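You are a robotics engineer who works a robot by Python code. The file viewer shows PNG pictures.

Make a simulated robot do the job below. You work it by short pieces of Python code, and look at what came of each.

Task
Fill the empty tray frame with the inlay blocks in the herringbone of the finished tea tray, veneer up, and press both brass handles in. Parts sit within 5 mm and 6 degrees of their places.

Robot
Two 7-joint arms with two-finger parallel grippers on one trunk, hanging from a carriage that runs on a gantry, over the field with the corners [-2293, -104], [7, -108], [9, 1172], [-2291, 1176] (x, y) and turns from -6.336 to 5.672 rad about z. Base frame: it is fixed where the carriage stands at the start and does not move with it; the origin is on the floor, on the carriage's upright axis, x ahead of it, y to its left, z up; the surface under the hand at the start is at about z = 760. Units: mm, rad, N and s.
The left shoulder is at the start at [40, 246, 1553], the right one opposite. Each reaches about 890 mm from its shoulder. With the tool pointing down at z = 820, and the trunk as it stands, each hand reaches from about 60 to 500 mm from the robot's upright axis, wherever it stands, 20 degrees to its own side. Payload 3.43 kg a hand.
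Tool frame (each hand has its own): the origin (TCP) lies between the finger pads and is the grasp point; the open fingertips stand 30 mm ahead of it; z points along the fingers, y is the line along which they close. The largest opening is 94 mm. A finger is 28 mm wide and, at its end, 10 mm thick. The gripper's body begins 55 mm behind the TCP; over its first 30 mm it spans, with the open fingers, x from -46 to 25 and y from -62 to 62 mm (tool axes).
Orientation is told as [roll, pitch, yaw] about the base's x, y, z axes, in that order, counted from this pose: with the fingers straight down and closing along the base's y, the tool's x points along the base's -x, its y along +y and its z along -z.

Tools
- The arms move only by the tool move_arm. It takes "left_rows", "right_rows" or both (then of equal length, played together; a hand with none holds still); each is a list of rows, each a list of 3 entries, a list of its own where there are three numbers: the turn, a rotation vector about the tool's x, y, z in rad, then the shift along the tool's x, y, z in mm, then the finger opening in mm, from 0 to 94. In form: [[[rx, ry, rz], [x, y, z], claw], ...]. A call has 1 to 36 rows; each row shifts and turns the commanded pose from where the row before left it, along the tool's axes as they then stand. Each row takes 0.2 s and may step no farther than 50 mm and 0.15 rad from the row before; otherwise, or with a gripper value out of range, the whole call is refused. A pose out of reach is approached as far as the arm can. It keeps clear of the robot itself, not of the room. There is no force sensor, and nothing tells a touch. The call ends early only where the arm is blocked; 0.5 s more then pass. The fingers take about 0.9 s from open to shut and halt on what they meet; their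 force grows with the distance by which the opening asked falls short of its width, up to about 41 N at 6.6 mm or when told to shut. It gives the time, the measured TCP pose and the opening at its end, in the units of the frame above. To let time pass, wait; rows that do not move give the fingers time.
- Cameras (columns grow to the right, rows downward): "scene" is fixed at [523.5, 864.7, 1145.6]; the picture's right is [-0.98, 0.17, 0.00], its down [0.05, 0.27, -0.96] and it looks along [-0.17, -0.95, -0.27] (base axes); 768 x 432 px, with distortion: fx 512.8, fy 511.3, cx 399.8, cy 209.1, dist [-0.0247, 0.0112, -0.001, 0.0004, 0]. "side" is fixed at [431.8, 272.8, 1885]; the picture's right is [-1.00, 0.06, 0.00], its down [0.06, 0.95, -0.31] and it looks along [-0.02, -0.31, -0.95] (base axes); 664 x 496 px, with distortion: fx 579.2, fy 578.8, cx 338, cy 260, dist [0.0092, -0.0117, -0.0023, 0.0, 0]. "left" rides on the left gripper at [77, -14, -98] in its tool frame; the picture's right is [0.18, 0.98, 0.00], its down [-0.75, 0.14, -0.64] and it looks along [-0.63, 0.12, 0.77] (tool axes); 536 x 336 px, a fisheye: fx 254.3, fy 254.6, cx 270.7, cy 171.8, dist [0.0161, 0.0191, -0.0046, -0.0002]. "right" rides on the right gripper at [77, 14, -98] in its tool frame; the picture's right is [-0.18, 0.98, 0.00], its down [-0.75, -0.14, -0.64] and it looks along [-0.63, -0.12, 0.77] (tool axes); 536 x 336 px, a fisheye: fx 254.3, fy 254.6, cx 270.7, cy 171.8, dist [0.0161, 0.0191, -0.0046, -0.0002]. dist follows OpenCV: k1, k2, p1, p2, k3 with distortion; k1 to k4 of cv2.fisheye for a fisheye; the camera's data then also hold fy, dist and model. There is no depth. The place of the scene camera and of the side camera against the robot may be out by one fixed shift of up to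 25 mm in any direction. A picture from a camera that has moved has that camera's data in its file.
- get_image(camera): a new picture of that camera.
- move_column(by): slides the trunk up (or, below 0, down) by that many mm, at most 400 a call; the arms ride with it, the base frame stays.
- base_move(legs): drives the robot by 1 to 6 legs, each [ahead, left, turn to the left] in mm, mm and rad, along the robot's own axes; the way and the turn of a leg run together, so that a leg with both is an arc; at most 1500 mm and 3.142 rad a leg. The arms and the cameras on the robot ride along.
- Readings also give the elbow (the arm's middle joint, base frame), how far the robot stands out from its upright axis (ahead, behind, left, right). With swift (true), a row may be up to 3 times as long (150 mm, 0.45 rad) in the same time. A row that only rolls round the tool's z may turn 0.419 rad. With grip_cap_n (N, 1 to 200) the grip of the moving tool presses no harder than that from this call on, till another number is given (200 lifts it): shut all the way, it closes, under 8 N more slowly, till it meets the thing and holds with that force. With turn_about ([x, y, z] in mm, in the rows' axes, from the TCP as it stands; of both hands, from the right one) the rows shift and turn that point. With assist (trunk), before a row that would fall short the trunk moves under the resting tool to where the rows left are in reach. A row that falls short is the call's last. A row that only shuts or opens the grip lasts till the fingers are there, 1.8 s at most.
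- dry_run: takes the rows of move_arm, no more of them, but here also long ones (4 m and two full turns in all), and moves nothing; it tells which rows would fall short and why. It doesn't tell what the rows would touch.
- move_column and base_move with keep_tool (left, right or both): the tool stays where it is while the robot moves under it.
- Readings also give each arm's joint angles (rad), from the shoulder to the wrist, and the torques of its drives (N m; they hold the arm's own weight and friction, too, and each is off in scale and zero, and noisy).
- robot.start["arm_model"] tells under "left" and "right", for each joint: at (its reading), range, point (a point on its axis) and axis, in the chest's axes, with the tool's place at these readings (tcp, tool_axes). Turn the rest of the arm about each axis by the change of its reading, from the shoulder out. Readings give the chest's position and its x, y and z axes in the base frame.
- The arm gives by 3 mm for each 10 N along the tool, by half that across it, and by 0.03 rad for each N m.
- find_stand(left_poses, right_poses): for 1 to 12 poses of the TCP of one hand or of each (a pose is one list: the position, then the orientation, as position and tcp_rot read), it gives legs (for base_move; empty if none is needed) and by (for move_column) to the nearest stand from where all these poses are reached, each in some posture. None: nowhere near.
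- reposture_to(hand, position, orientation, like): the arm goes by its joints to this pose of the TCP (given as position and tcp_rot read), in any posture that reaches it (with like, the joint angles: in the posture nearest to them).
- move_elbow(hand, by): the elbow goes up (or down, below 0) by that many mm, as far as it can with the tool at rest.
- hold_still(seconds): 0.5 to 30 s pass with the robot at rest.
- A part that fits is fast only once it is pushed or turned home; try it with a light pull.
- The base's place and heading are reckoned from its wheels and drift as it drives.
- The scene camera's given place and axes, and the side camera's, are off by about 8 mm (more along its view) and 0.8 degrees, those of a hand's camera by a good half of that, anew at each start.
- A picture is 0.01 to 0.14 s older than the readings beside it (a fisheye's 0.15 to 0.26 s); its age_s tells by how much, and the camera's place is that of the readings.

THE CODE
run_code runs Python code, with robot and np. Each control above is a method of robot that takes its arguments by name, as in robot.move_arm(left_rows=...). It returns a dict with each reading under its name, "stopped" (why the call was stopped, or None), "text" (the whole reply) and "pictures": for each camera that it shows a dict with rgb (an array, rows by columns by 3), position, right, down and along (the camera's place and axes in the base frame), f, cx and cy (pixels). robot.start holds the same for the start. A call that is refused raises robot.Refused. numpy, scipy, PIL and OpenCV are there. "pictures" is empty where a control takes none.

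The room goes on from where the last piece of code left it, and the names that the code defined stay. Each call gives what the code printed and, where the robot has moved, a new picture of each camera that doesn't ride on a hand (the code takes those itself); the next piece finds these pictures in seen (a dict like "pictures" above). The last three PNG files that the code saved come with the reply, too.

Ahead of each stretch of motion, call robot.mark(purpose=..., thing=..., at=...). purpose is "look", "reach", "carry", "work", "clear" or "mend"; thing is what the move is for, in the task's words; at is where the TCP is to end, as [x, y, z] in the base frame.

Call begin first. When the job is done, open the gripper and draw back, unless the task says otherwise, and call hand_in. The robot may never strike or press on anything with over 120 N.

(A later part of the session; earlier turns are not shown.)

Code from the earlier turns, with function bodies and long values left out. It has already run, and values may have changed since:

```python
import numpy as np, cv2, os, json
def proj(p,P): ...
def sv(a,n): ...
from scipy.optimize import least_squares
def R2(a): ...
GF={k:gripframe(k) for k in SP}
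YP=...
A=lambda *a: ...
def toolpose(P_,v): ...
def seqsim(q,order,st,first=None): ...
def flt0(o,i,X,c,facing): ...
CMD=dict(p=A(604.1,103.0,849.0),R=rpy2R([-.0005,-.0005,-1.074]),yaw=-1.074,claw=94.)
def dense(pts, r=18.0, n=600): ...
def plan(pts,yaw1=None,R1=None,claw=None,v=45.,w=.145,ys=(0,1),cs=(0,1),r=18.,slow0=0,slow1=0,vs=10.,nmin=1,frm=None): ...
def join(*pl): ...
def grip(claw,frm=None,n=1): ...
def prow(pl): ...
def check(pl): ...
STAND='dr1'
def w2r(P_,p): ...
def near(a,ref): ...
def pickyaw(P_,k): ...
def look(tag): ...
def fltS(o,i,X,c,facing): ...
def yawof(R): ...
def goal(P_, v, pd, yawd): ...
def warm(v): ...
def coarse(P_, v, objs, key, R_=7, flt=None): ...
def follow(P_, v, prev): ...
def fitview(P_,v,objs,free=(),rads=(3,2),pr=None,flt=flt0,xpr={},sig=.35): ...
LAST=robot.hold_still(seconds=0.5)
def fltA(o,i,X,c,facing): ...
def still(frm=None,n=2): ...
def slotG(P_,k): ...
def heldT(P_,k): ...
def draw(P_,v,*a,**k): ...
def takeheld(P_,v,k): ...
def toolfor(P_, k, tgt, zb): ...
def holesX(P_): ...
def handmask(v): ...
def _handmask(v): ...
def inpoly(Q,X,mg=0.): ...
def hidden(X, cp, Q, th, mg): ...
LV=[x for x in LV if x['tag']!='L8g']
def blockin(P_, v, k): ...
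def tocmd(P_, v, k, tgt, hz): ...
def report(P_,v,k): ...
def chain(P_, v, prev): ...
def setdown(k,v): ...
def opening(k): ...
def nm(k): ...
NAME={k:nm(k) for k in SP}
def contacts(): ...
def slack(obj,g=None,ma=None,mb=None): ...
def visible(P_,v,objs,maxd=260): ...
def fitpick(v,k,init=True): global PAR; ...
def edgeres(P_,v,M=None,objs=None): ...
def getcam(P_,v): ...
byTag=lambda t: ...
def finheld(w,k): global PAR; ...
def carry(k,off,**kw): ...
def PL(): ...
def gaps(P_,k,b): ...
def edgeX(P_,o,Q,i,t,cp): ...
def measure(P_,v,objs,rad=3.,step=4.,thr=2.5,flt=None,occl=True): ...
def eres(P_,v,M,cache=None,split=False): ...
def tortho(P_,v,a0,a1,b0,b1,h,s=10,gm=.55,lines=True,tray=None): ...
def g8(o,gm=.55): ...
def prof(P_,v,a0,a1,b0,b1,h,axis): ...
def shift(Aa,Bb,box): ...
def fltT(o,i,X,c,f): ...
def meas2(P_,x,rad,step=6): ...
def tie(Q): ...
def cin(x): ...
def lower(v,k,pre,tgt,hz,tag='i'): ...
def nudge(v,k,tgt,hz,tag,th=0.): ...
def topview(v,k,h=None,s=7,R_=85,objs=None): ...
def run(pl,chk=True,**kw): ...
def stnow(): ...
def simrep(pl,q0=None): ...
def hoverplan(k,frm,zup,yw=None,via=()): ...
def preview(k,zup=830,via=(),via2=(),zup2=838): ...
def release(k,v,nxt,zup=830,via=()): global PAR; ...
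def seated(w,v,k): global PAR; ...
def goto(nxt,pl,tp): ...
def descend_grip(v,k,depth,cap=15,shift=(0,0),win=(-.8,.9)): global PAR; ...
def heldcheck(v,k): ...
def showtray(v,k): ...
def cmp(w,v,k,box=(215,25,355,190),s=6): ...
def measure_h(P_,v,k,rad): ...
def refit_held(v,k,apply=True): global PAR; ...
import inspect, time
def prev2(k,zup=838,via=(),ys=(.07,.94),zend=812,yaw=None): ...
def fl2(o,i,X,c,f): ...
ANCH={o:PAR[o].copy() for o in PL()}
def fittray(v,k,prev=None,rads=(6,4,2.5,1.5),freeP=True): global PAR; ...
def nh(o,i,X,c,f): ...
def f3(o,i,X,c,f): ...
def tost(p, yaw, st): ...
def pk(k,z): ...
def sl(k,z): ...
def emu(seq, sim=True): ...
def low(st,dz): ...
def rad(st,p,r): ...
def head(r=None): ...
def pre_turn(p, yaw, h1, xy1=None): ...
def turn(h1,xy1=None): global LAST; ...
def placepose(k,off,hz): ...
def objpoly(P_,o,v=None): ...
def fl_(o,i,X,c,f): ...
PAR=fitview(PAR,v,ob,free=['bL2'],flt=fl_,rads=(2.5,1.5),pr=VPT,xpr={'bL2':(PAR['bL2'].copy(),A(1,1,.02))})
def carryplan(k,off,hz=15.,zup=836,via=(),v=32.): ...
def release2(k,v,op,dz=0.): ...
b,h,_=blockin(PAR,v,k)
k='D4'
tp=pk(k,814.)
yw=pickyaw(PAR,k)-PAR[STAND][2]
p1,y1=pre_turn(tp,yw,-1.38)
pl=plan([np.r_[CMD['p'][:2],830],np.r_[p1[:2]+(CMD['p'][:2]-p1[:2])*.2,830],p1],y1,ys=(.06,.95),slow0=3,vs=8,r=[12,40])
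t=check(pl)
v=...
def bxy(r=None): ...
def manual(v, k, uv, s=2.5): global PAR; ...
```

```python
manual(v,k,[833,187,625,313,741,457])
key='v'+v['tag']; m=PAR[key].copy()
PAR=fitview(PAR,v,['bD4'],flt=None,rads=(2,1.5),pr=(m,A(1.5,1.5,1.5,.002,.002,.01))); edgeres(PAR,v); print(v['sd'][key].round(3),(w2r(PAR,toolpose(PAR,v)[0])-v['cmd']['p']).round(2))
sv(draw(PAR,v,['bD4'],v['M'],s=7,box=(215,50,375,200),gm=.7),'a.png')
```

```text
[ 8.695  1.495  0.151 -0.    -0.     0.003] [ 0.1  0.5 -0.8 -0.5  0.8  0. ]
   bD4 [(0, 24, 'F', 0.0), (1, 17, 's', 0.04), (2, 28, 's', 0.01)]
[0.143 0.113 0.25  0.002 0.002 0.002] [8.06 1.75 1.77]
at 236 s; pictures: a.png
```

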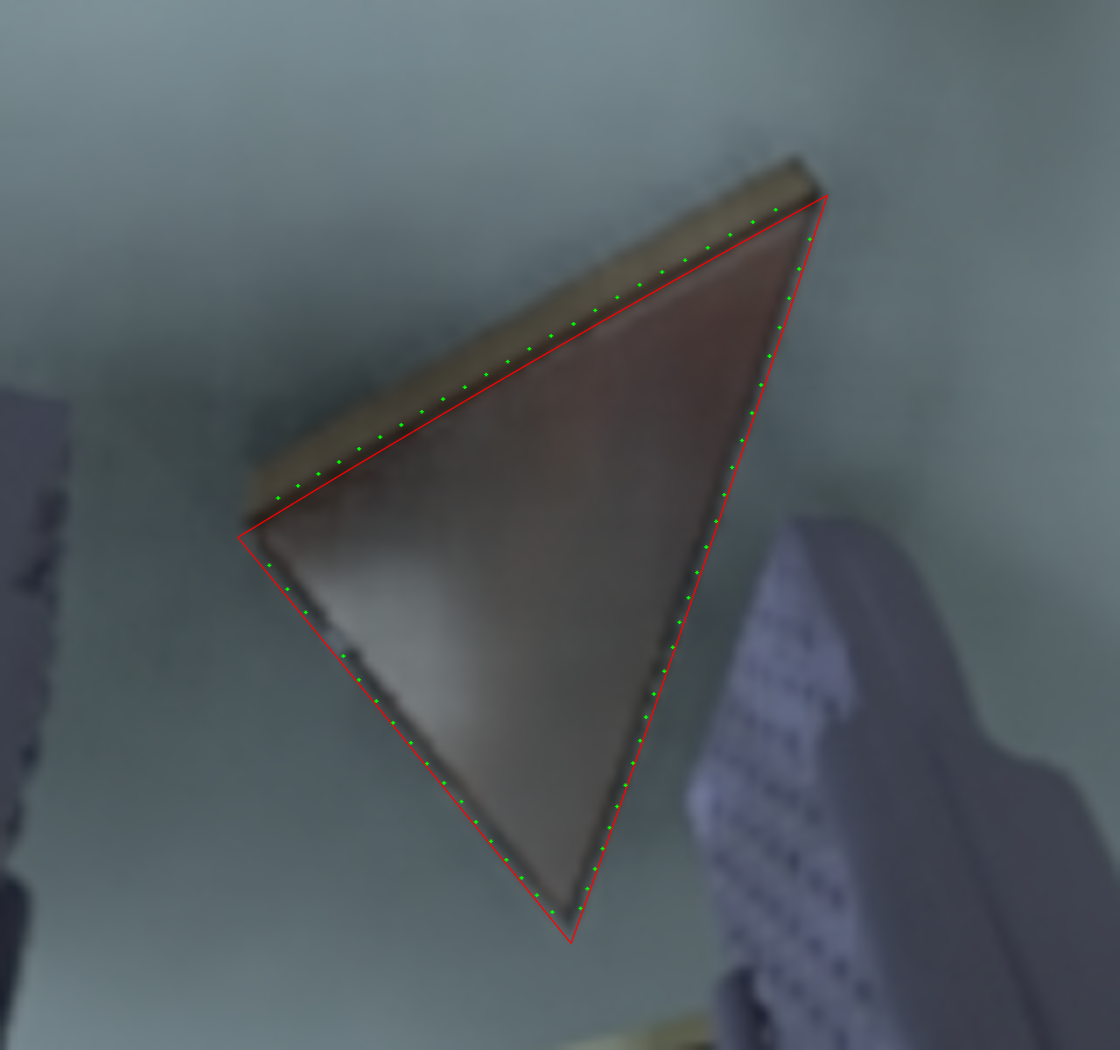

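```python
v['objs']=['bD4']; w=descend_grip(v,k,3.3,cap=22,win=(-.6,1.4))
```

```text
move [ -6.29  -3.28 -15.27] -1.21
rows 7 t 237.1 cmd [ -23.5 -332.1  798.7] -210.6 err [-1.9  1.2  2.2] [-0.003 -0.002  0.004] w 52.0 q [0.148, -0.145, -0.801, 1.346, -0.26, -1.55, -1.215] chest z 1354.0
depth 3.52
rows 1 t 238.5 cmd [ -23.5 -332.1  798.7] -210.6 err [-1.9  1.2  2.1] [-0.003 -0.002  0.004] w 37.4 q [0.148, -0.145, -0.801, 1.346, -0.26, -1.55, -1.215] chest z 1354.0
block moved [ 2.596 -0.231 -0.01 ]
held D4 [ 1.38 -0.9  26.57] depth 3.43
held [ 1.372 -0.893 26.588 -0.    -0.     0.   ] depth 3.41
   hD4 [(0, 4, 'F', -0.02), (1, 3, 's', -0.05), (2, 14, 's', 0.01)]
at 239 s; pictures: scene, side, a.png
```

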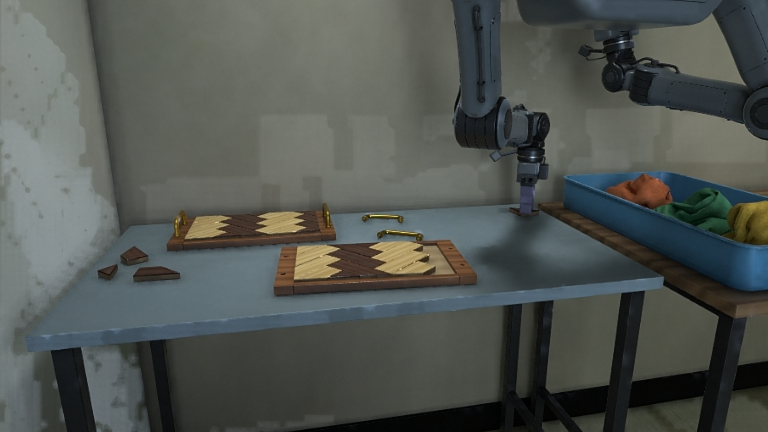

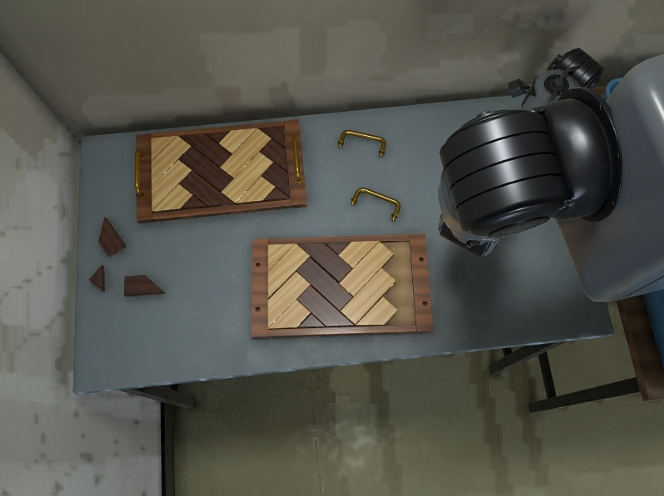

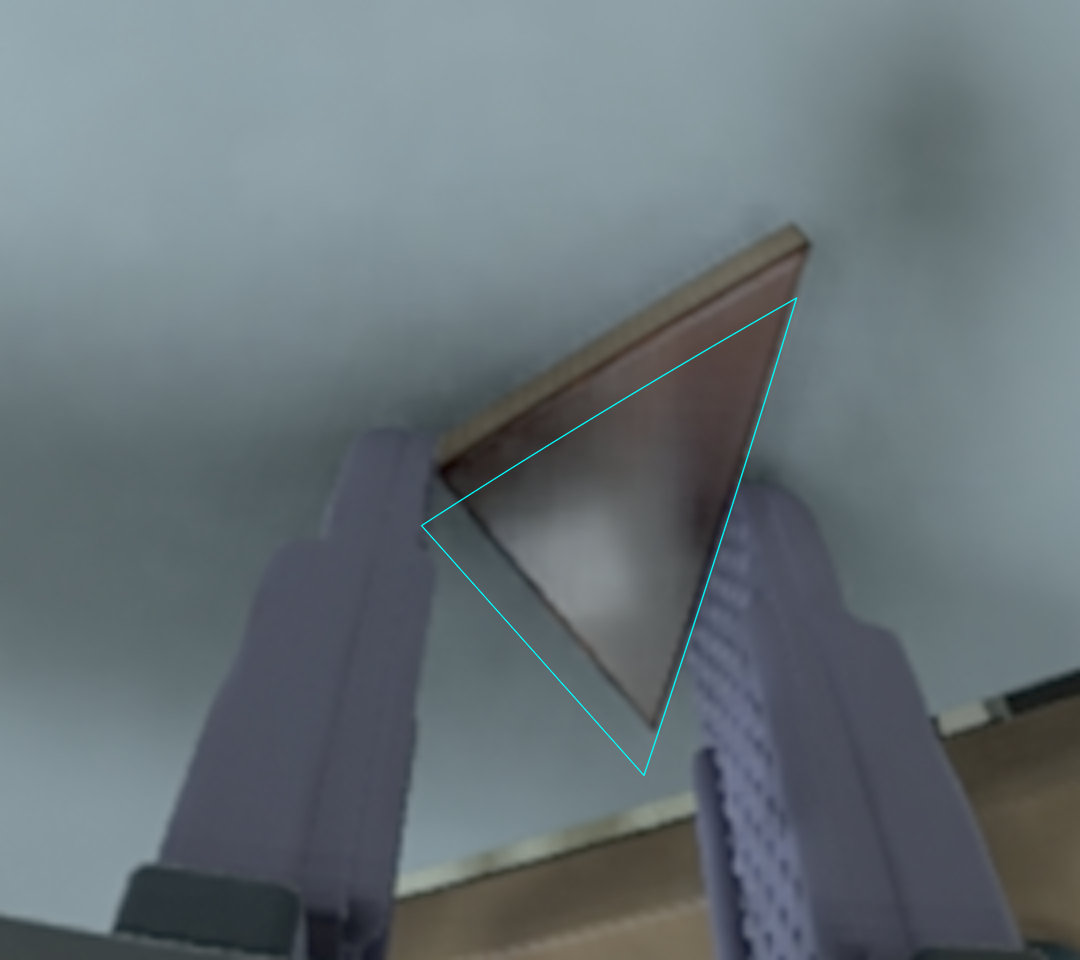

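```python
uvs=(A(810,243,441,474,654,729).reshape(3,2)/4+[130,0])*2.5
manual(w,k,uvs); key='v'+w['tag']; m=PAR[key].copy()
PAR=fitview(PAR,w,['bD4'],flt=None,rads=(2,1.5),pr=(m,A(1.5,1.5,1.5,.002,.002,.01))); edgeres(PAR,w); print(w['sd'][key].round(3),(w2r(PAR,toolpose(PAR,w)[0])-w['cmd']['p']).round(2))
takeheld(PAR,w,k); print(near(pickyaw(PAR,k)-yawof(toolpose(PAR,w)[1]),0))
sv(draw(PAR,w,['bD4'],w['M'],s=6,box=(190,40,360,200),gm=.7),'a.png')
```

```text
[ 5.592  4.972  2.421 -0.     0.     0.005] [ 0.4 -0.1 -1.1 -0.3  0.8  0.8]
   bD4 [(0, 28, 'F', -0.0), (1, 21, 's', 0.04), (2, 16, 's', 0.02)]
[0.104 0.082 0.206 0.002 0.002 0.002] [3.59 5.13 2.74]
held D4 [ 7.88 -0.49 27.68] depth 2.32
-0.009724326388489857
at 239 s; pictures: a.png
```

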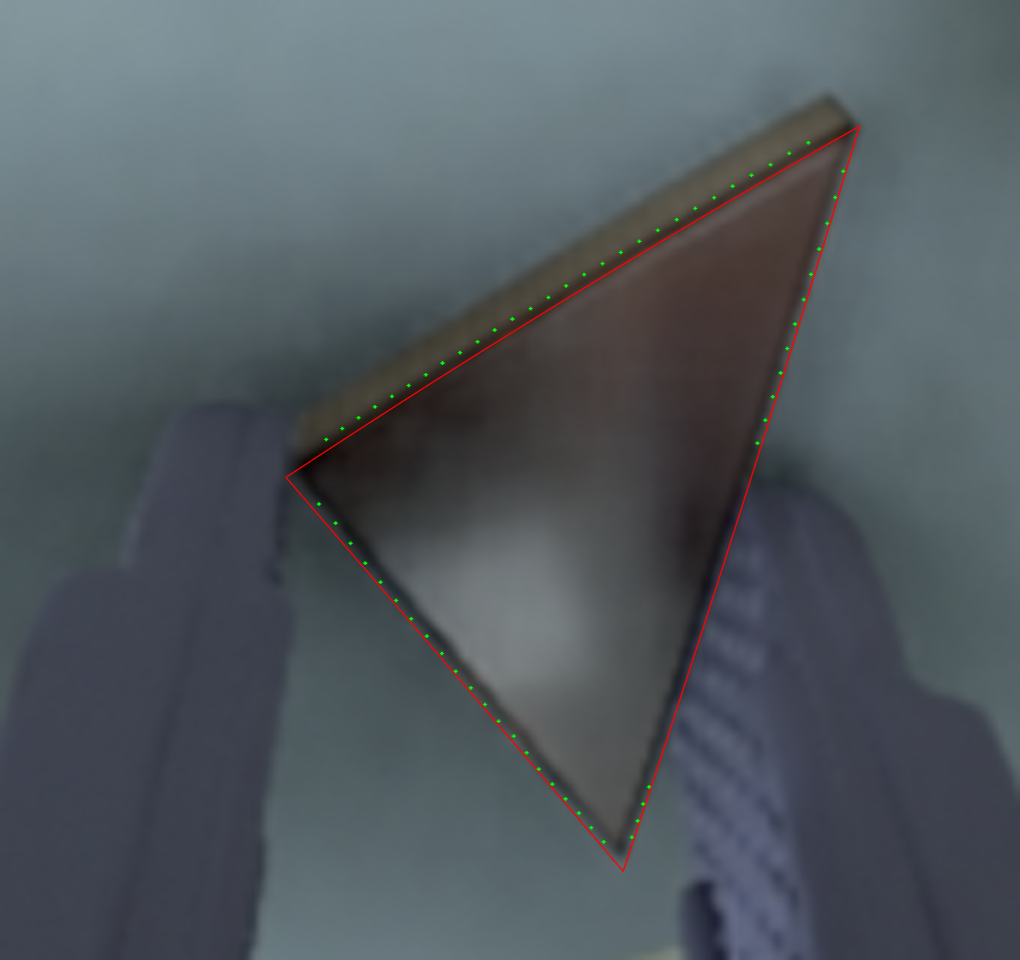

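```python
def gripnow(v,k,cap=22):
    global PAR
    b=PAR['b'+k].copy(); ob=v['objs']
    run(grip(0),chk=False,grip_cap_n=cap); w=look(k+'g'+str(len(LV))); m=chain(PAR,w,v)
    PAR=fitview(PAR,w,ob,free=['b'+k],flt=None,rads=(4,2.5,1.5),pr=(m,A(.6,.6,.3,.002,.002,.003)),xpr={'b'+k:(PAR['b'+k].copy(),A(2,2,.05))}); w['objs']=ob
    print('block moved',(PAR['b'+k]-b).round(3)); finheld(w,k)
    sv(draw(PAR,w,['h'+k],None,s=4,box=(130,0,400,240),gm=.6),'a.png'); return w
pg,yg=goal(PAR,w,np.r_[PAR['bD4'][:2],PAR['zt'][0]+42-3.9],near(pickyaw(PAR,k),CMD['yaw'])); print(pg-CMD['p'])
robot.mark(purpose='mend',thing=NAME[k],at=[float(x) for x in pg])
g_=grip(46.); pl=plan([pg],yg,v=4,frm=g_['end']); run(join(g_,pl,still(pl['end'],3)))
u=look('D4e'); m=chain(PAR,u,w); PAR=fitview(PAR,u,['bD4'],flt=None,rads=(3,2,1.5),pr=(m,A(1,1,1,.002,.002,.003))); u['objs']=['bD4']; edgeres(PAR,u); takeheld(PAR,u,k)
if abs(PAR['hD4'][0])<3 and 2.8<30-PAR['hD4'][2]<4.9: w=gripnow(u,k)
```

```text
[ 7.06848294 -3.61286542 -1.56856086]
rows 8 t 240.7 cmd [ -16.4 -335.7  797.2] -211.1 err [-2.2  1.1  1.5] [-0.002 -0.001  0.006] w 45.7 q [0.148, -0.138, -0.782, 1.344, -0.272, -1.545, -1.23] chest z 1354.0
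   bD4 [(0, 27, 'F', 0.0), (1, 20, 's', 0.01), (2, 28, 's', -0.0)]
held D4 [-0.37  0.27 25.39] depth 4.61
rows 1 t 241.8 cmd [ -16.4 -335.7  797.2] -211.1 err [-2.3  1.2  1.5] [-0.003  0.002 -0.   ] w 37.7 q [0.148, -0.138, -0.782, 1.344, -0.276, -1.545, -1.234] chest z 1354.0
block moved [0.125 0.638 0.009]
held D4 [-0.61 -0.4  25.53] depth 4.47
held [-0.641 -0.393 25.583 -0.    -0.001  0.   ] depth 4.42
   hD4 [(0, 26, 'F', 0.0), (1, 19, 's', -0.04), (2, 15, 's', 0.01)]
at 242 s; pictures: scene, side, a.png
```

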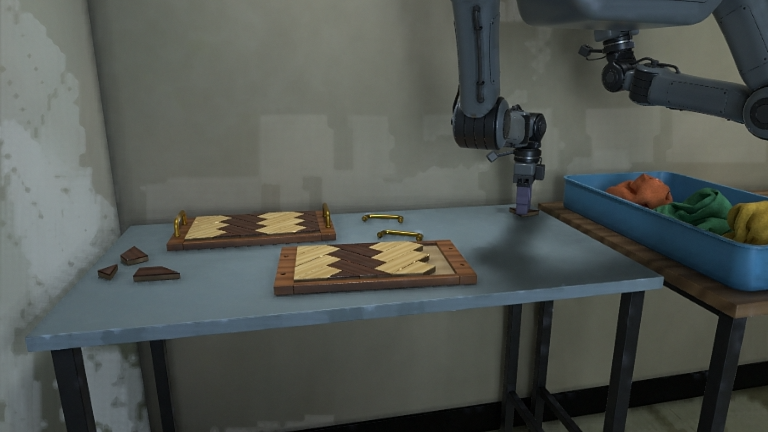

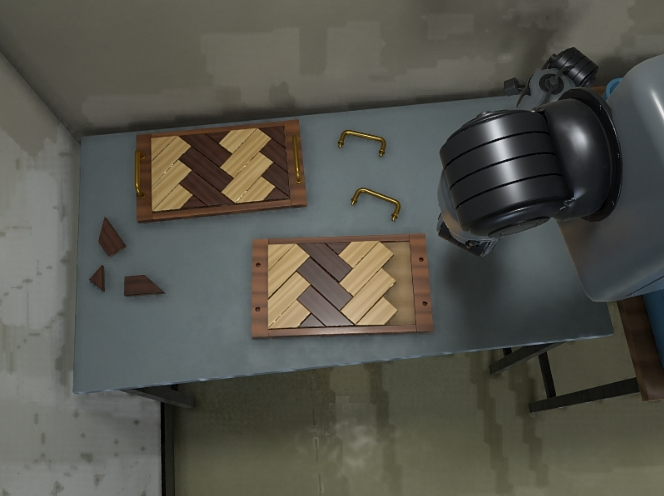

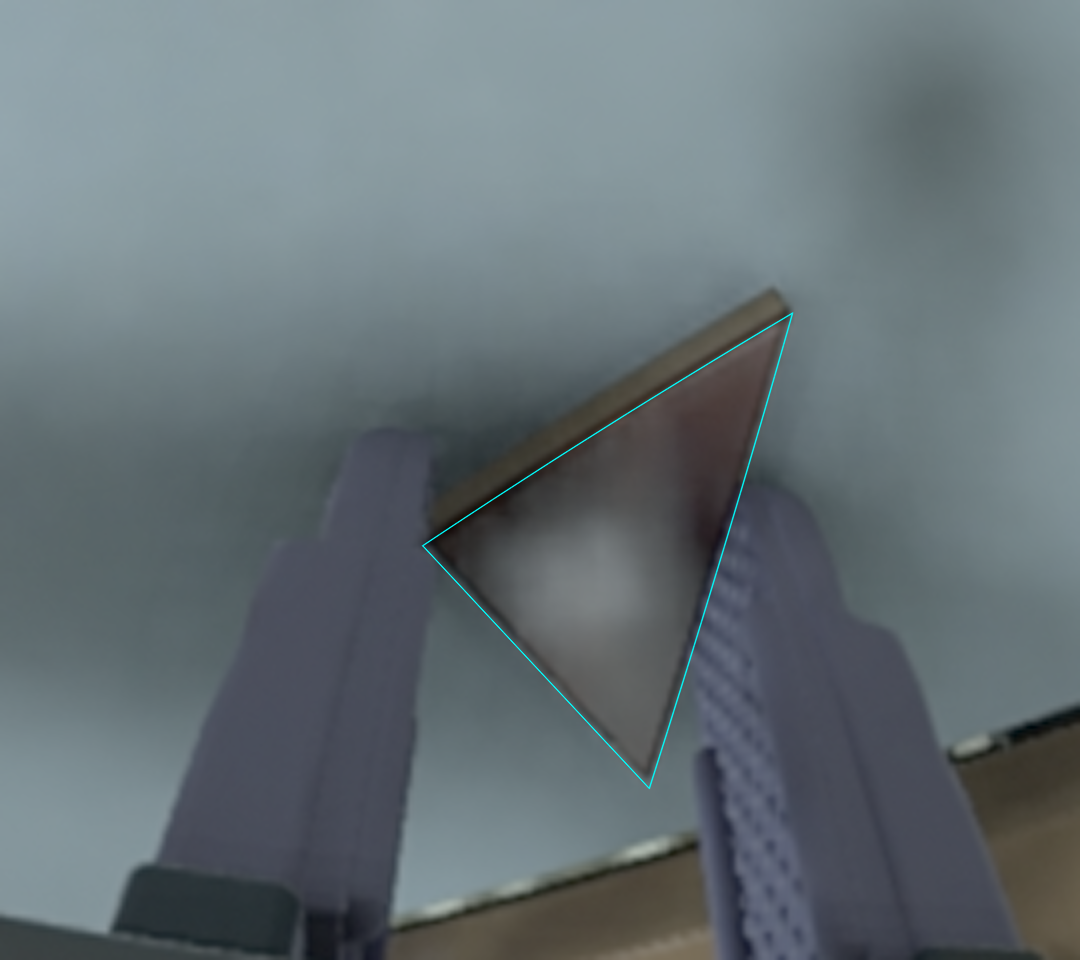

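```python
def settle():
    global LAST
    LAST=robot.hold_still(seconds=.5)
tp,yw=placepose(k,A(.4,1.6),19.); p1,y1=pre_turn(tp,yw,-1.181); print(tp,np.degrees(yw),p1,np.degrees(y1))
pl=plan([np.r_[CMD['p'][:2],832],np.r_[p1[:2],832],p1],y1,ys=(.06,.97),slow0=8,slow1=3,vs=7,v=28,w=.125,r=[16,8]); t=check(pl); print(t,len(pl['ps']),simrep(pl))
if 'every row' in t:
    robot.mark(purpose='carry',thing=NAME[k],at=[float(x) for x in tp-[0,0,14]])
    run(pl,chk=False)
    if LAST['left_gripper_width']>36.5:
        turn(-1.181); settle(); print(LAST['left_gripper_width'])
        v=look(k+'h'); fittray(v,k); heldcheck(v,k); showtray(v,k)
```

```text
[284.63952963 -95.61204806 828.18443255] -46.948253542236166 [ 254.68376954 -149.145202    828.18443255] -58.5855523162146
every row is in reach 27 J1 -0.55 J2 -0.14 J3 -0.77..-0.41 J4 1.35..2.16 J5 -0.28..0.79 J6 -1.68 J7 -1.24..0.10 err 0 elbow r 206 end [-0.55  0.25 -0.41  2.15  0.79 -1.55  0.05]
rows 26 t 247.5 cmd [ 254.7 -149.1  828.2] -58.6 err [-1.9  2.9  0.5] [-0. -0. -0.] w 37.7 q [-0.55, 0.257, -0.426, 2.154, 0.812, -1.545, 0.044] chest z 1354.1
base [5.9, 25.6, -1.183] -1.1815 t 248.7 stopped None cmd [284.4 -95.9 828.2] -47.0 err [-2.8  1.4  2.2] chest [6.9, 24.5, 1354.1]
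37.7
D4h sd [0.079, 0.1787, 0.1532, 0.0014, 0.0006, 0.0006]
   in [(3, 51, 's', -0.03)]
   inb [(2, 9, 's', -0.18)]
   out [(0, 19, 's', 0.17), (1, 13, 's', -0.77), (2, 66, 's', 0.14)]
   pD8 [(1, 6, 's', -0.06), (2, 12, 's', -0.35), (3, 10, 's', 0.22)]
   pD7 [(2, 9, 's', -0.12)]
   pL3 [(3, 2, 'F', -0.12)]
   pL2 [(0, 14, 'F', 0.0), (3, 11, 'F', -0.01)]
   pL1 [(0, 15, 's', -0.1), (1, 10, 's', 0.01), (2, 15, 'F', -0.07)]
   placed {'pD8': [2.4, 0.56, 0.4], 'pD7': [2.1, -0.1, -0.31], 'pL3': [3.18, 0.02, 0.54], 'pL2': [2.85, -0.95, 0.06], 'pL1': [3.81, 0.98, -0.69]}
D4 off slot [-1.12  3.13] deg -0.28 h 19.53 tilt [-0.0001  0.0042] | tool-cmd [-1.21  1.84  0.53]
   gaps {'-a': [0.37, 0.64], '-b': [3.78, 4.05], 'L3': [1.97, 1.4]}
   hD4 [(0, 26, 'F', -0.16), (1, 19, 's', -0.29), (2, 15, 's', -0.23)]
at 249 s; pictures: scene, side, a.png
```

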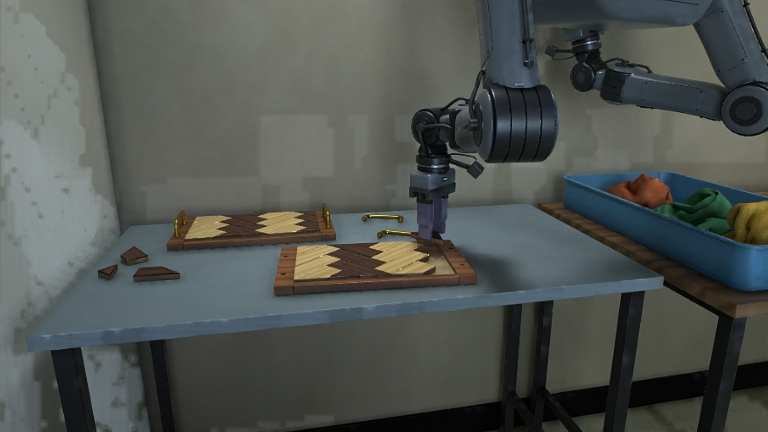

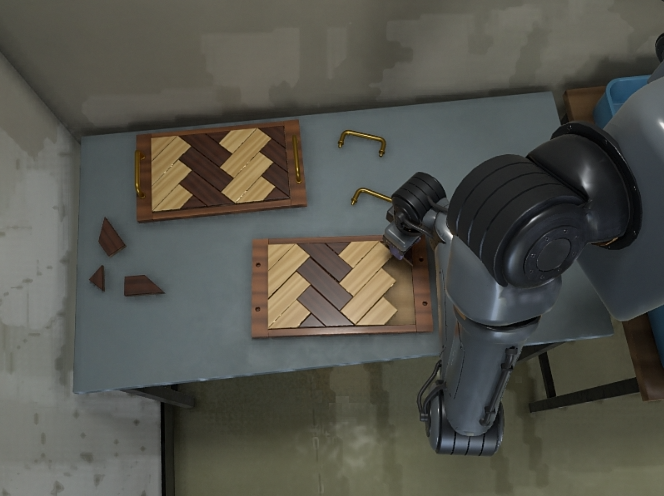

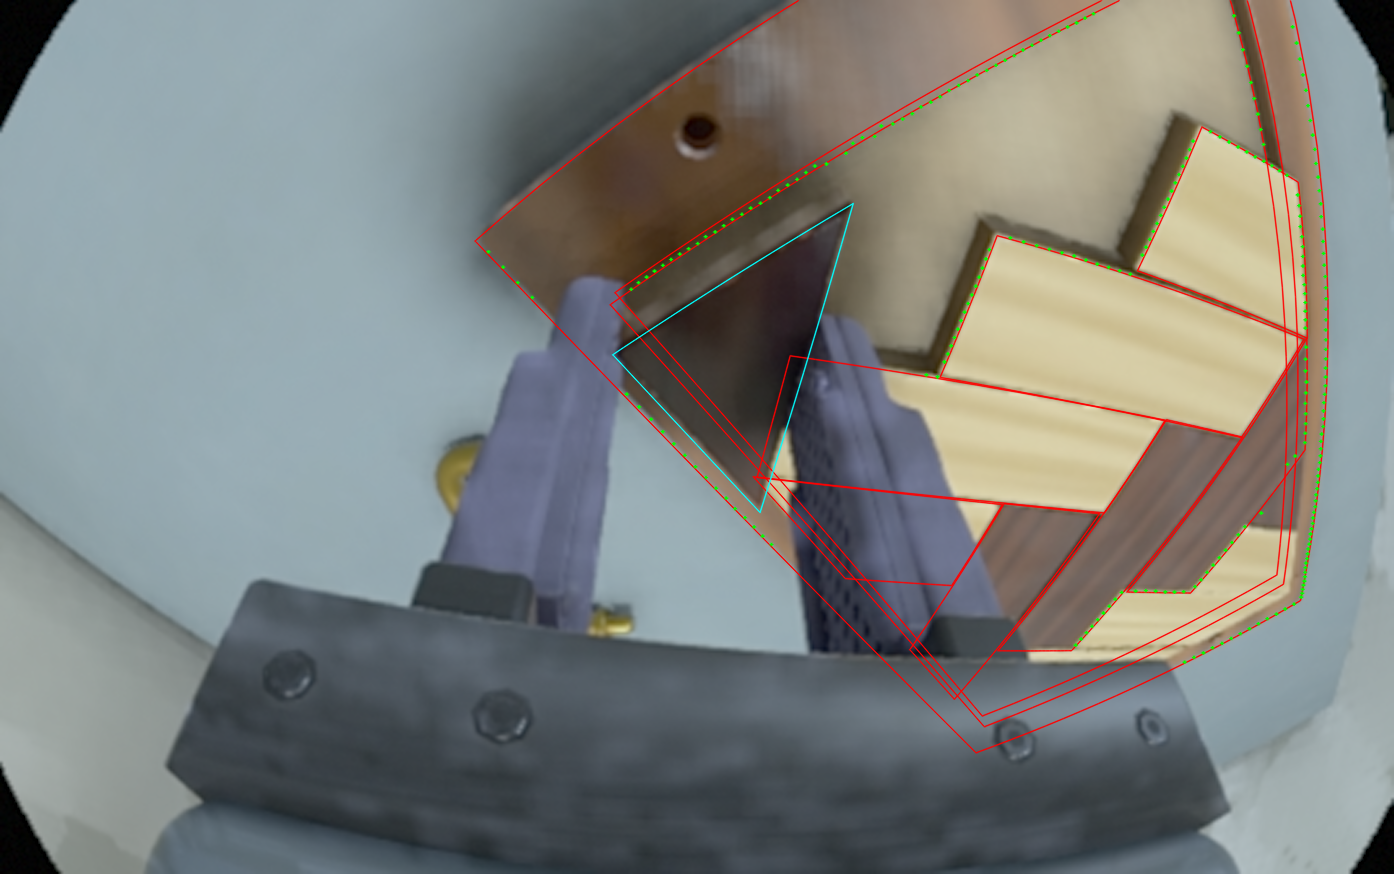

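```python
ANCH['pL1']=np.r_[slotG(PAR,'L1')+A(3.4,.8),-.01]; ANCH['pL2']=np.r_[slotG(PAR,'L2')+A(2.8,-.8),.001]; ANCH['pL3']=np.r_[slotG(PAR,'L3')+A(3.1,.1),.009]
v=lower(v,k,A(.4,1.5),A(-.5,.6),5.0); heldcheck(v,k); showtray(v,k)
YP['D3']=(1,-45); preview('D3',zup2=832)
```

```text
move [  0.55  -2.55 -14.53] 0.28
rows 10 t 251.3 cmd [284.9 -98.4 813.7] -46.7 err [-2.7  1.6  1.8] [-0.001  0.001 -0.006] w 37.7 q [-0.555, 0.192, -0.386, 2.107, 0.796, -1.503, -0.009] chest z 1354.1
D4i sd [0.0845, 0.1627, 0.146, 0.0014, 0.0005, 0.0007]
   in [(3, 30, 's', -0.01)]
   inb [(2, 9, 's', -0.27)]
   out [(0, 18, 's', 0.05), (1, 14, 's', -0.23), (2, 65, 's', 0.09)]
   pD8 [(1, 6, 's', -0.03), (2, 12, 's', -0.2), (3, 10, 's', 0.15)]
   pD7 [(2, 5, 's', -0.34)]
   pL4 [(0, 1, 's', 0.05)]
   pL3 [(3, 2, 'F', -0.05)]
   pL2 [(0, 15, 'F', 0.02), (3, 11, 'F', -0.02)]
   pL1 [(0, 15, 's', -0.21), (1, 10, 's', 0.07), (2, 16, 'F', -0.06)]
   placed {'pD8': [2.52, 0.6, 0.33], 'pD7': [2.07, -0.13, -0.34], 'pL4': [2.01, -0.88, 0.05], 'pL3': [3.22, -0.01, 0.56], 'pL2': [2.87, -0.85, 0.06], 'pL1': [3.87, 1.04, -0.87]}
D4 off slot [-1.24  1.39] deg -0.38 h 5.21 tilt [-0.0009  0.0044] | tool-cmd [-1.95  2.66  0.74]
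   gaps {'-a': [0.23, 0.6], '-b': [1.96, 2.33], 'L3': [3.36, 2.71]}
   hD4 [(0, 26, 'F', -0.11), (1, 14, 's', -0.4), (2, 15, 's', -0.2)]
D3 (1, -45) 21 15 | reach: ok | all: ok 
     J1 -0.55 J2 -0.01 J3 -0.39..0.88 J4 0.60..2.15 J5 0.53..0.81 J6 -1.70 J7 -0.43..0.02 err 0 elbow r 253 end [ 0.56  0.5   0.88  0.6   0.53 -1.28 -0.27] 
     J1 -0.68 J2 -0.05 J3 -0.39..0.89 J4 0.53..2.20 J5 0.49..0.90 J6 -1.71 J7 -0.54..0.02 err 0 elbow r 249 end [-0.68  0.03 -0.22  2.15  0.87 -1.42 -0.28]
at 251 s; pictures: scene, side, a.png
```

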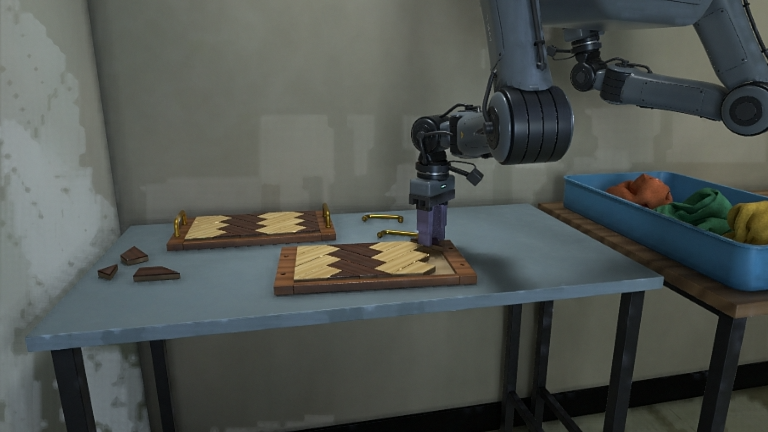

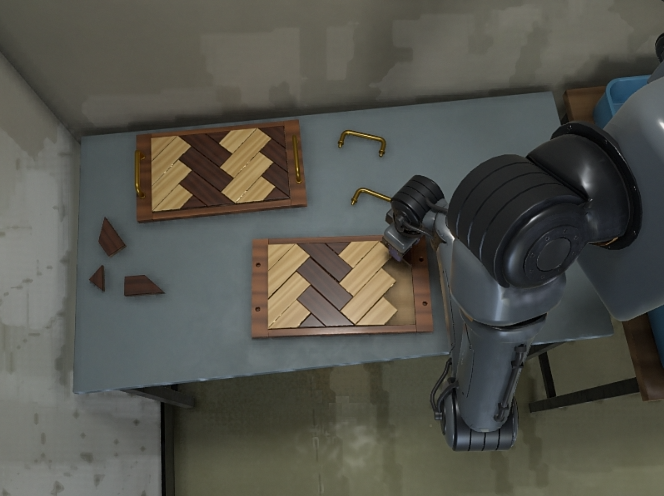

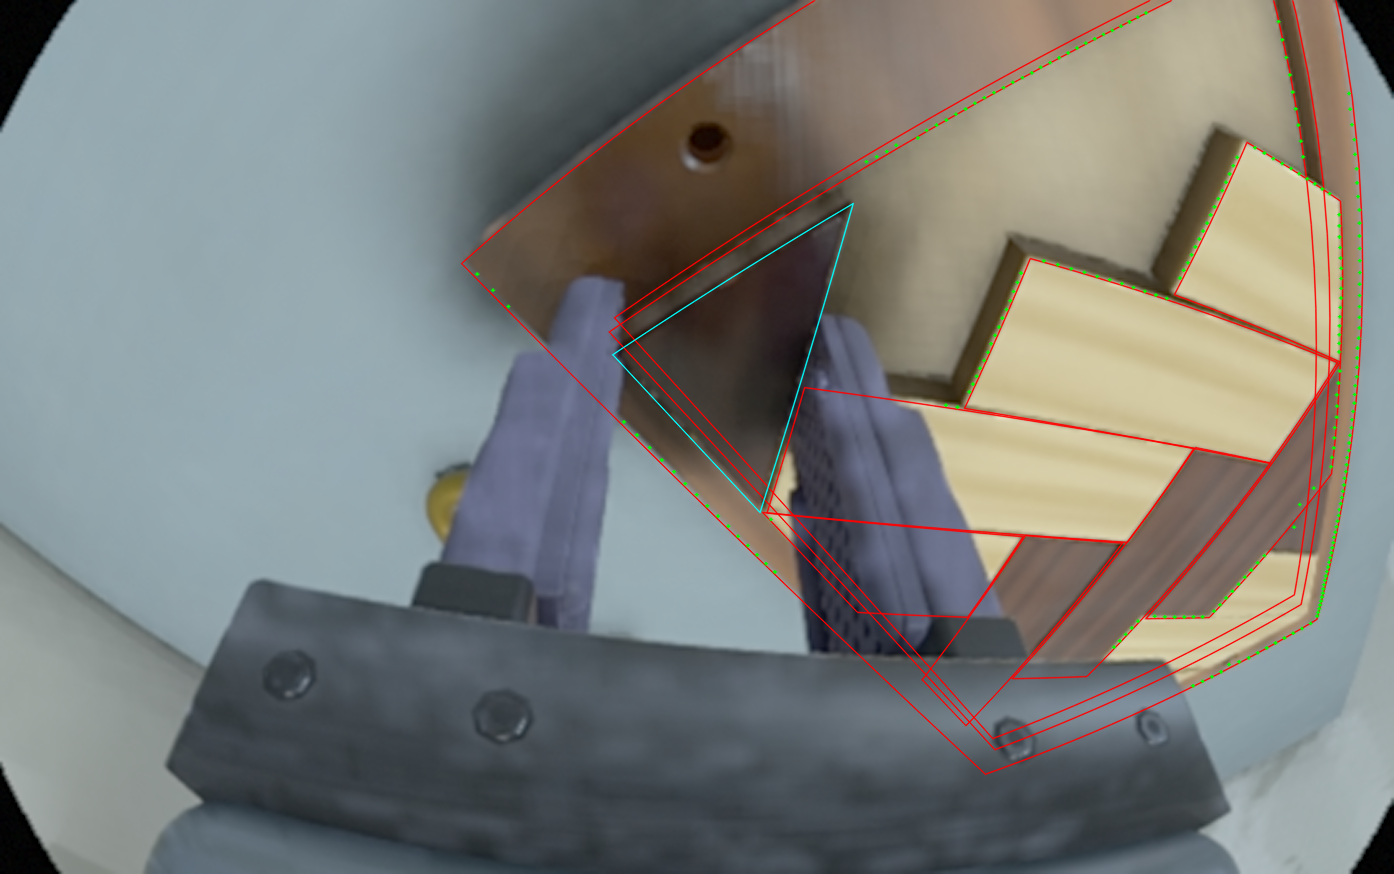

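```python
v=nudge(v,k,A(-1.2,-.5),4.8,'j'); heldcheck(v,k)
b,h,_=blockin(PAR,v,k); o_=b[:2]-slotG(PAR,k)
if 4<h<5.8 and o_[0]>-1.9 and o_[1]>-1.2 and o_.sum()<-.6: w=release2(k,v,52.)
else: showtray(v,k)
```

```text
move [-0.02 -1.89 -0.41] 0.38
rows 4 t 252.2 cmd [ 284.9 -100.3  813.2] -46.3 err [-2.   1.4  0.5] [-0.003  0.001 -0.004] w 37.7 q [-0.548, 0.19, -0.389, 2.1, 0.798, -1.503, 0.0] chest z 1354.1
D4j sd [0.0833, 0.1604, 0.1522, 0.0013, 0.0005, 0.0007]
   in [(3, 33, 's', -0.0)]
   inb [(2, 9, 's', -0.22)]
   out [(0, 18, 's', 0.06), (1, 14, 's', -0.19), (2, 64, 's', 0.09)]
   pD8 [(1, 6, 's', 0.05), (2, 13, 's', -0.31), (3, 10, 's', 0.13)]
   pD7 [(2, 5, 's', -0.23)]
   pL3 [(3, 2, 'F', -0.05)]
   pL2 [(0, 15, 'F', -0.01), (3, 10, 'F', 0.0)]
   pL1 [(0, 15, 's', -0.09), (1, 10, 's', 0.04), (2, 16, 'F', -0.06)]
   placed {'pD8': [2.58, 0.58, 0.35], 'pD7': [2.12, -0.08, -0.32], 'pL3': [3.23, -0.02, 0.56], 'pL2': [2.9, -0.81, 0.06], 'pL1': [3.9, 1.13, -0.87]}
D4 off slot [-1.42 -0.58] deg 0.11 h 4.33 tilt [-0.0008  0.005 ] | tool-cmd [-2.17  2.61  0.27]
   gaps {'-a': [0.06, 0.16], '-b': [0.25, 0.35], 'L3': [4.55, 4.23]}
   hD4 [(0, 26, 'F', -0.07), (1, 15, 's', -0.42), (2, 13, 's', -0.28)]
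rows 1 t 253.0 cmd [ 284.9 -100.3  813.2] -46.3 err [-2.1  1.4  0.5] [-0.003  0.001 -0.004] w 51.6 q [-0.548, 0.188, -0.389, 2.1, 0.798, -1.503, 0.0] chest z 1354.1
seated D4 [-1.9  -0.42] 0.71 moved [-0.482  0.159  0.01 ]
   pD4 [(0, 24, 'F', -0.17), (1, 15, 's', -0.29), (2, 17, 's', -0.11)]
   gaps {'-a': [-0.85, -0.17], '-b': [0.26, 0.94], 'L3': [4.36, 4.46]}
at 253 s; pictures: scene, side, a.png
```

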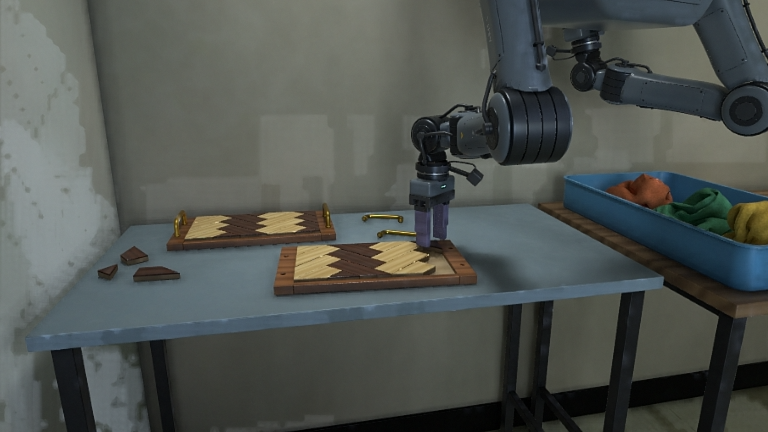

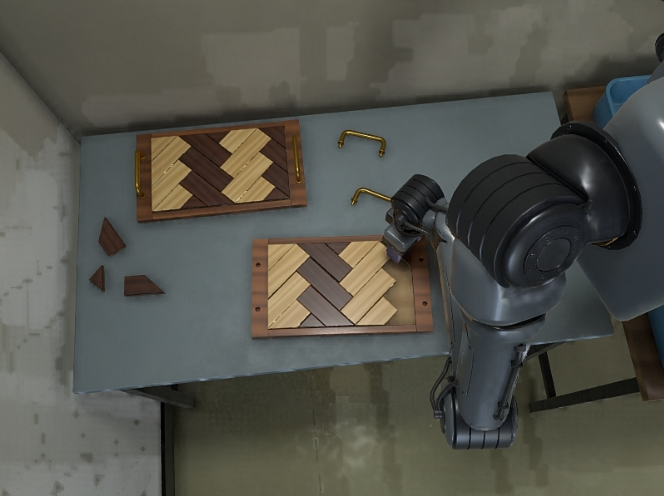

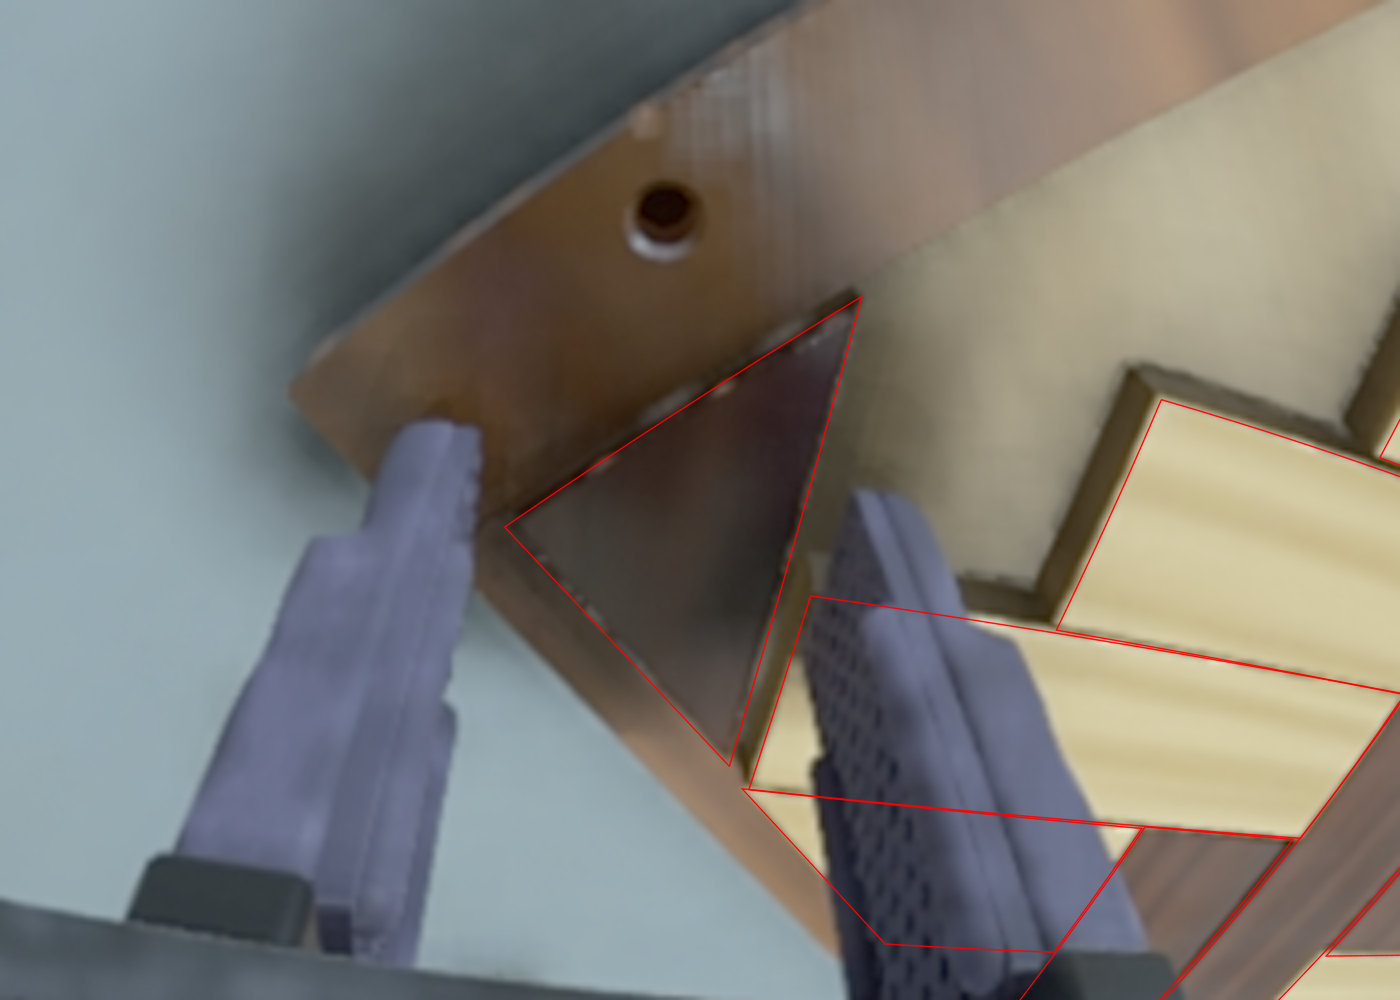

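```python
ANCH['pD4']=np.r_[slotG(PAR,'D4')+A(-1.5,-.55),.003]; PAR['pD4']=ANCH['pD4'].copy()
k='D3'; nx=hoverplan(k,CMD,830); v=goto(k,*nx); print(PAR['b'+k],np.degrees(pickyaw(PAR,k)),np.degrees(PAR['b'+k][2]+GF[k][1]),GF[k])
```

```text
rows 20 t 257.1 cmd [813.4 -53.1 810.8] 1.4 err [-2.4  3.2  2.7] [-0.001 -0.     0.001] w 51.6 q [0.538, 0.492, 0.88, 0.635, 0.527, -1.3, -0.272] chest z 1355.0
D3 seen {'bD3': (78, 0.14), 'bD2': (38, 0.05), 'bD1': (23, 0.16)} tool-cmd [-3.86  3.26  2.35] rpy [ 0.0002 -0.0003] sd z 0.18
[814.08729305 -53.48086869   0.81434978] 1.6588055131060435 181.65880551310605 (array([-115.25840533,  -26.1629509 ]), np.float64(2.356194490192345), np.float64(40.0))
at 257 s; pictures: scene, side, b.png
```

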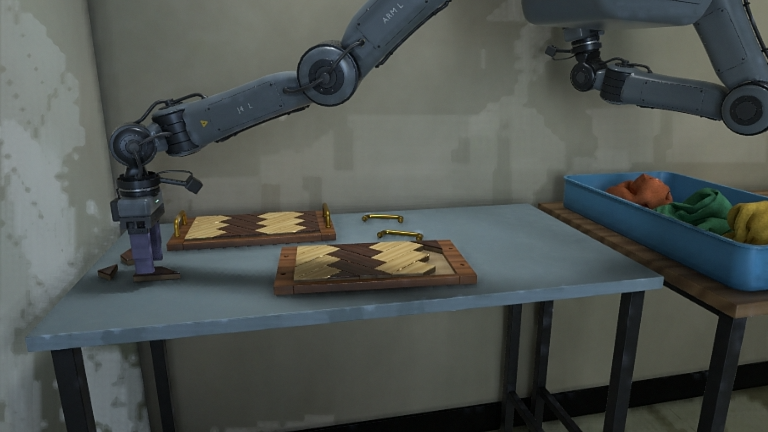

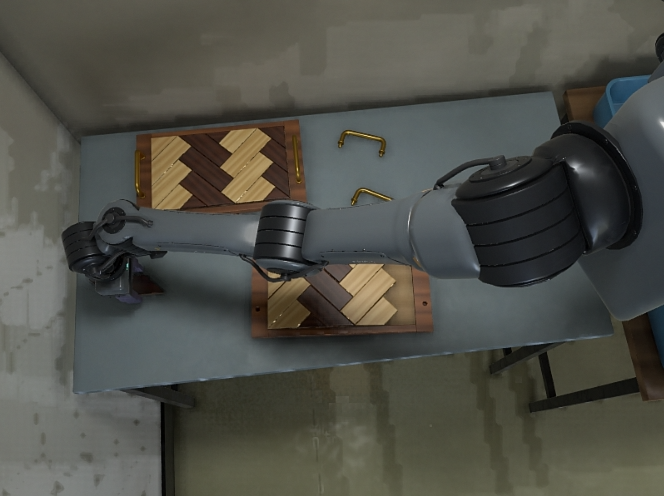

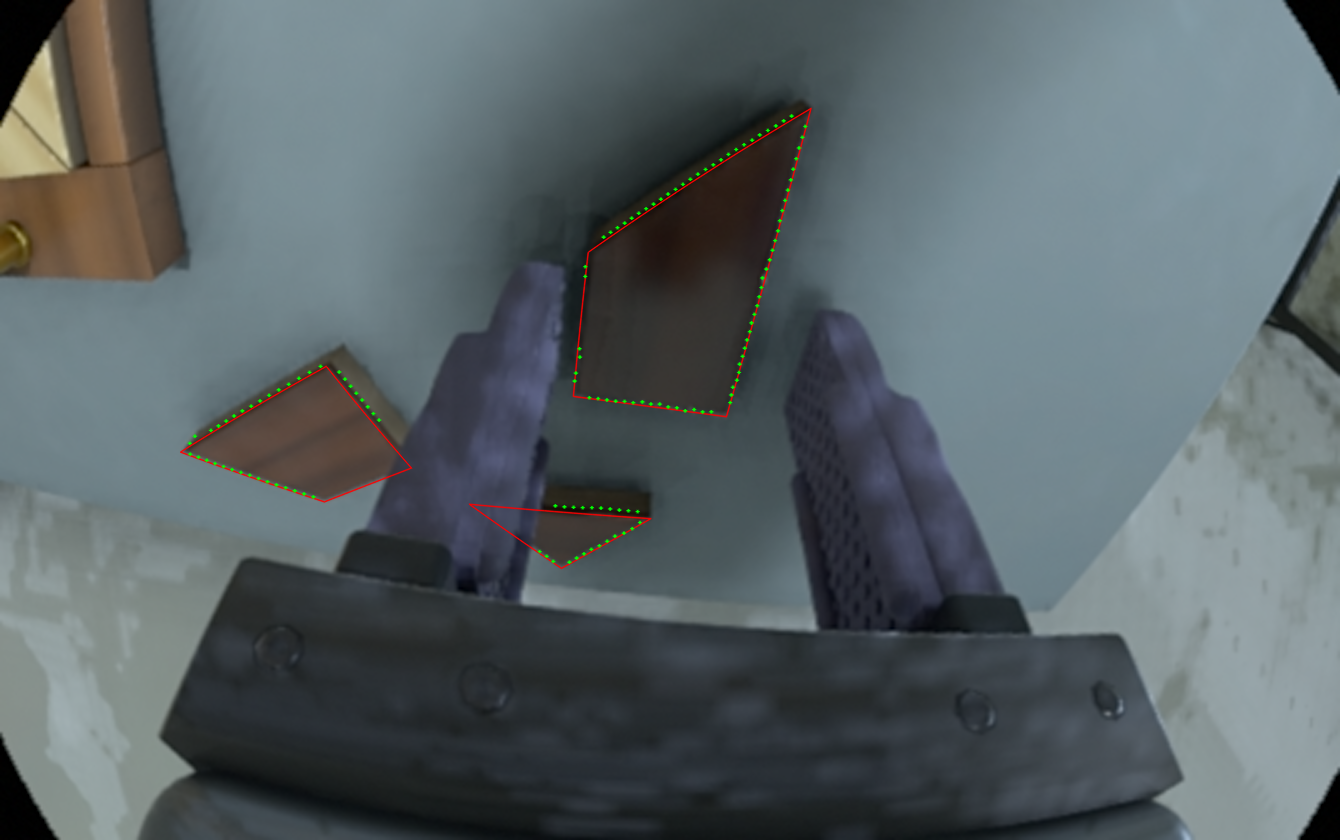

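```python
w=descend_grip(v,k,3.5,cap=22,win=(-.7,1.2))
```

```text
move [  4.    -3.2  -12.85] 0.15
rows 6 t 258.4 cmd [817.4 -56.3 798. ] 1.6 err [-2.3  1.   1.8] [-0.001 -0.    -0.001] w 51.6 q [0.585, 0.534, 0.883, 0.494, 0.463, -1.216, -0.215] chest z 1355.0
depth 3.8
rows 1 t 259.6 cmd [817.4 -56.3 798. ] 1.6 err [-2.2  1.1  1.8] [-0.001 -0.    -0.001] w 38.2 q [0.583, 0.534, 0.883, 0.494, 0.463, -1.216, -0.216] chest z 1355.0
block moved [ 0.097 -1.586  0.001]
held D3 [ 0.12 -0.4  26.23] depth 3.77
held [ 0.121 -0.385 26.264  0.001  0.001 -0.   ] depth 3.74
   hD3 [(0, 29, 'F', 0.0), (2, 16, 's', -0.09), (3, 17, 's', -0.02)]
at 260 s; pictures: scene, side, a.png
```

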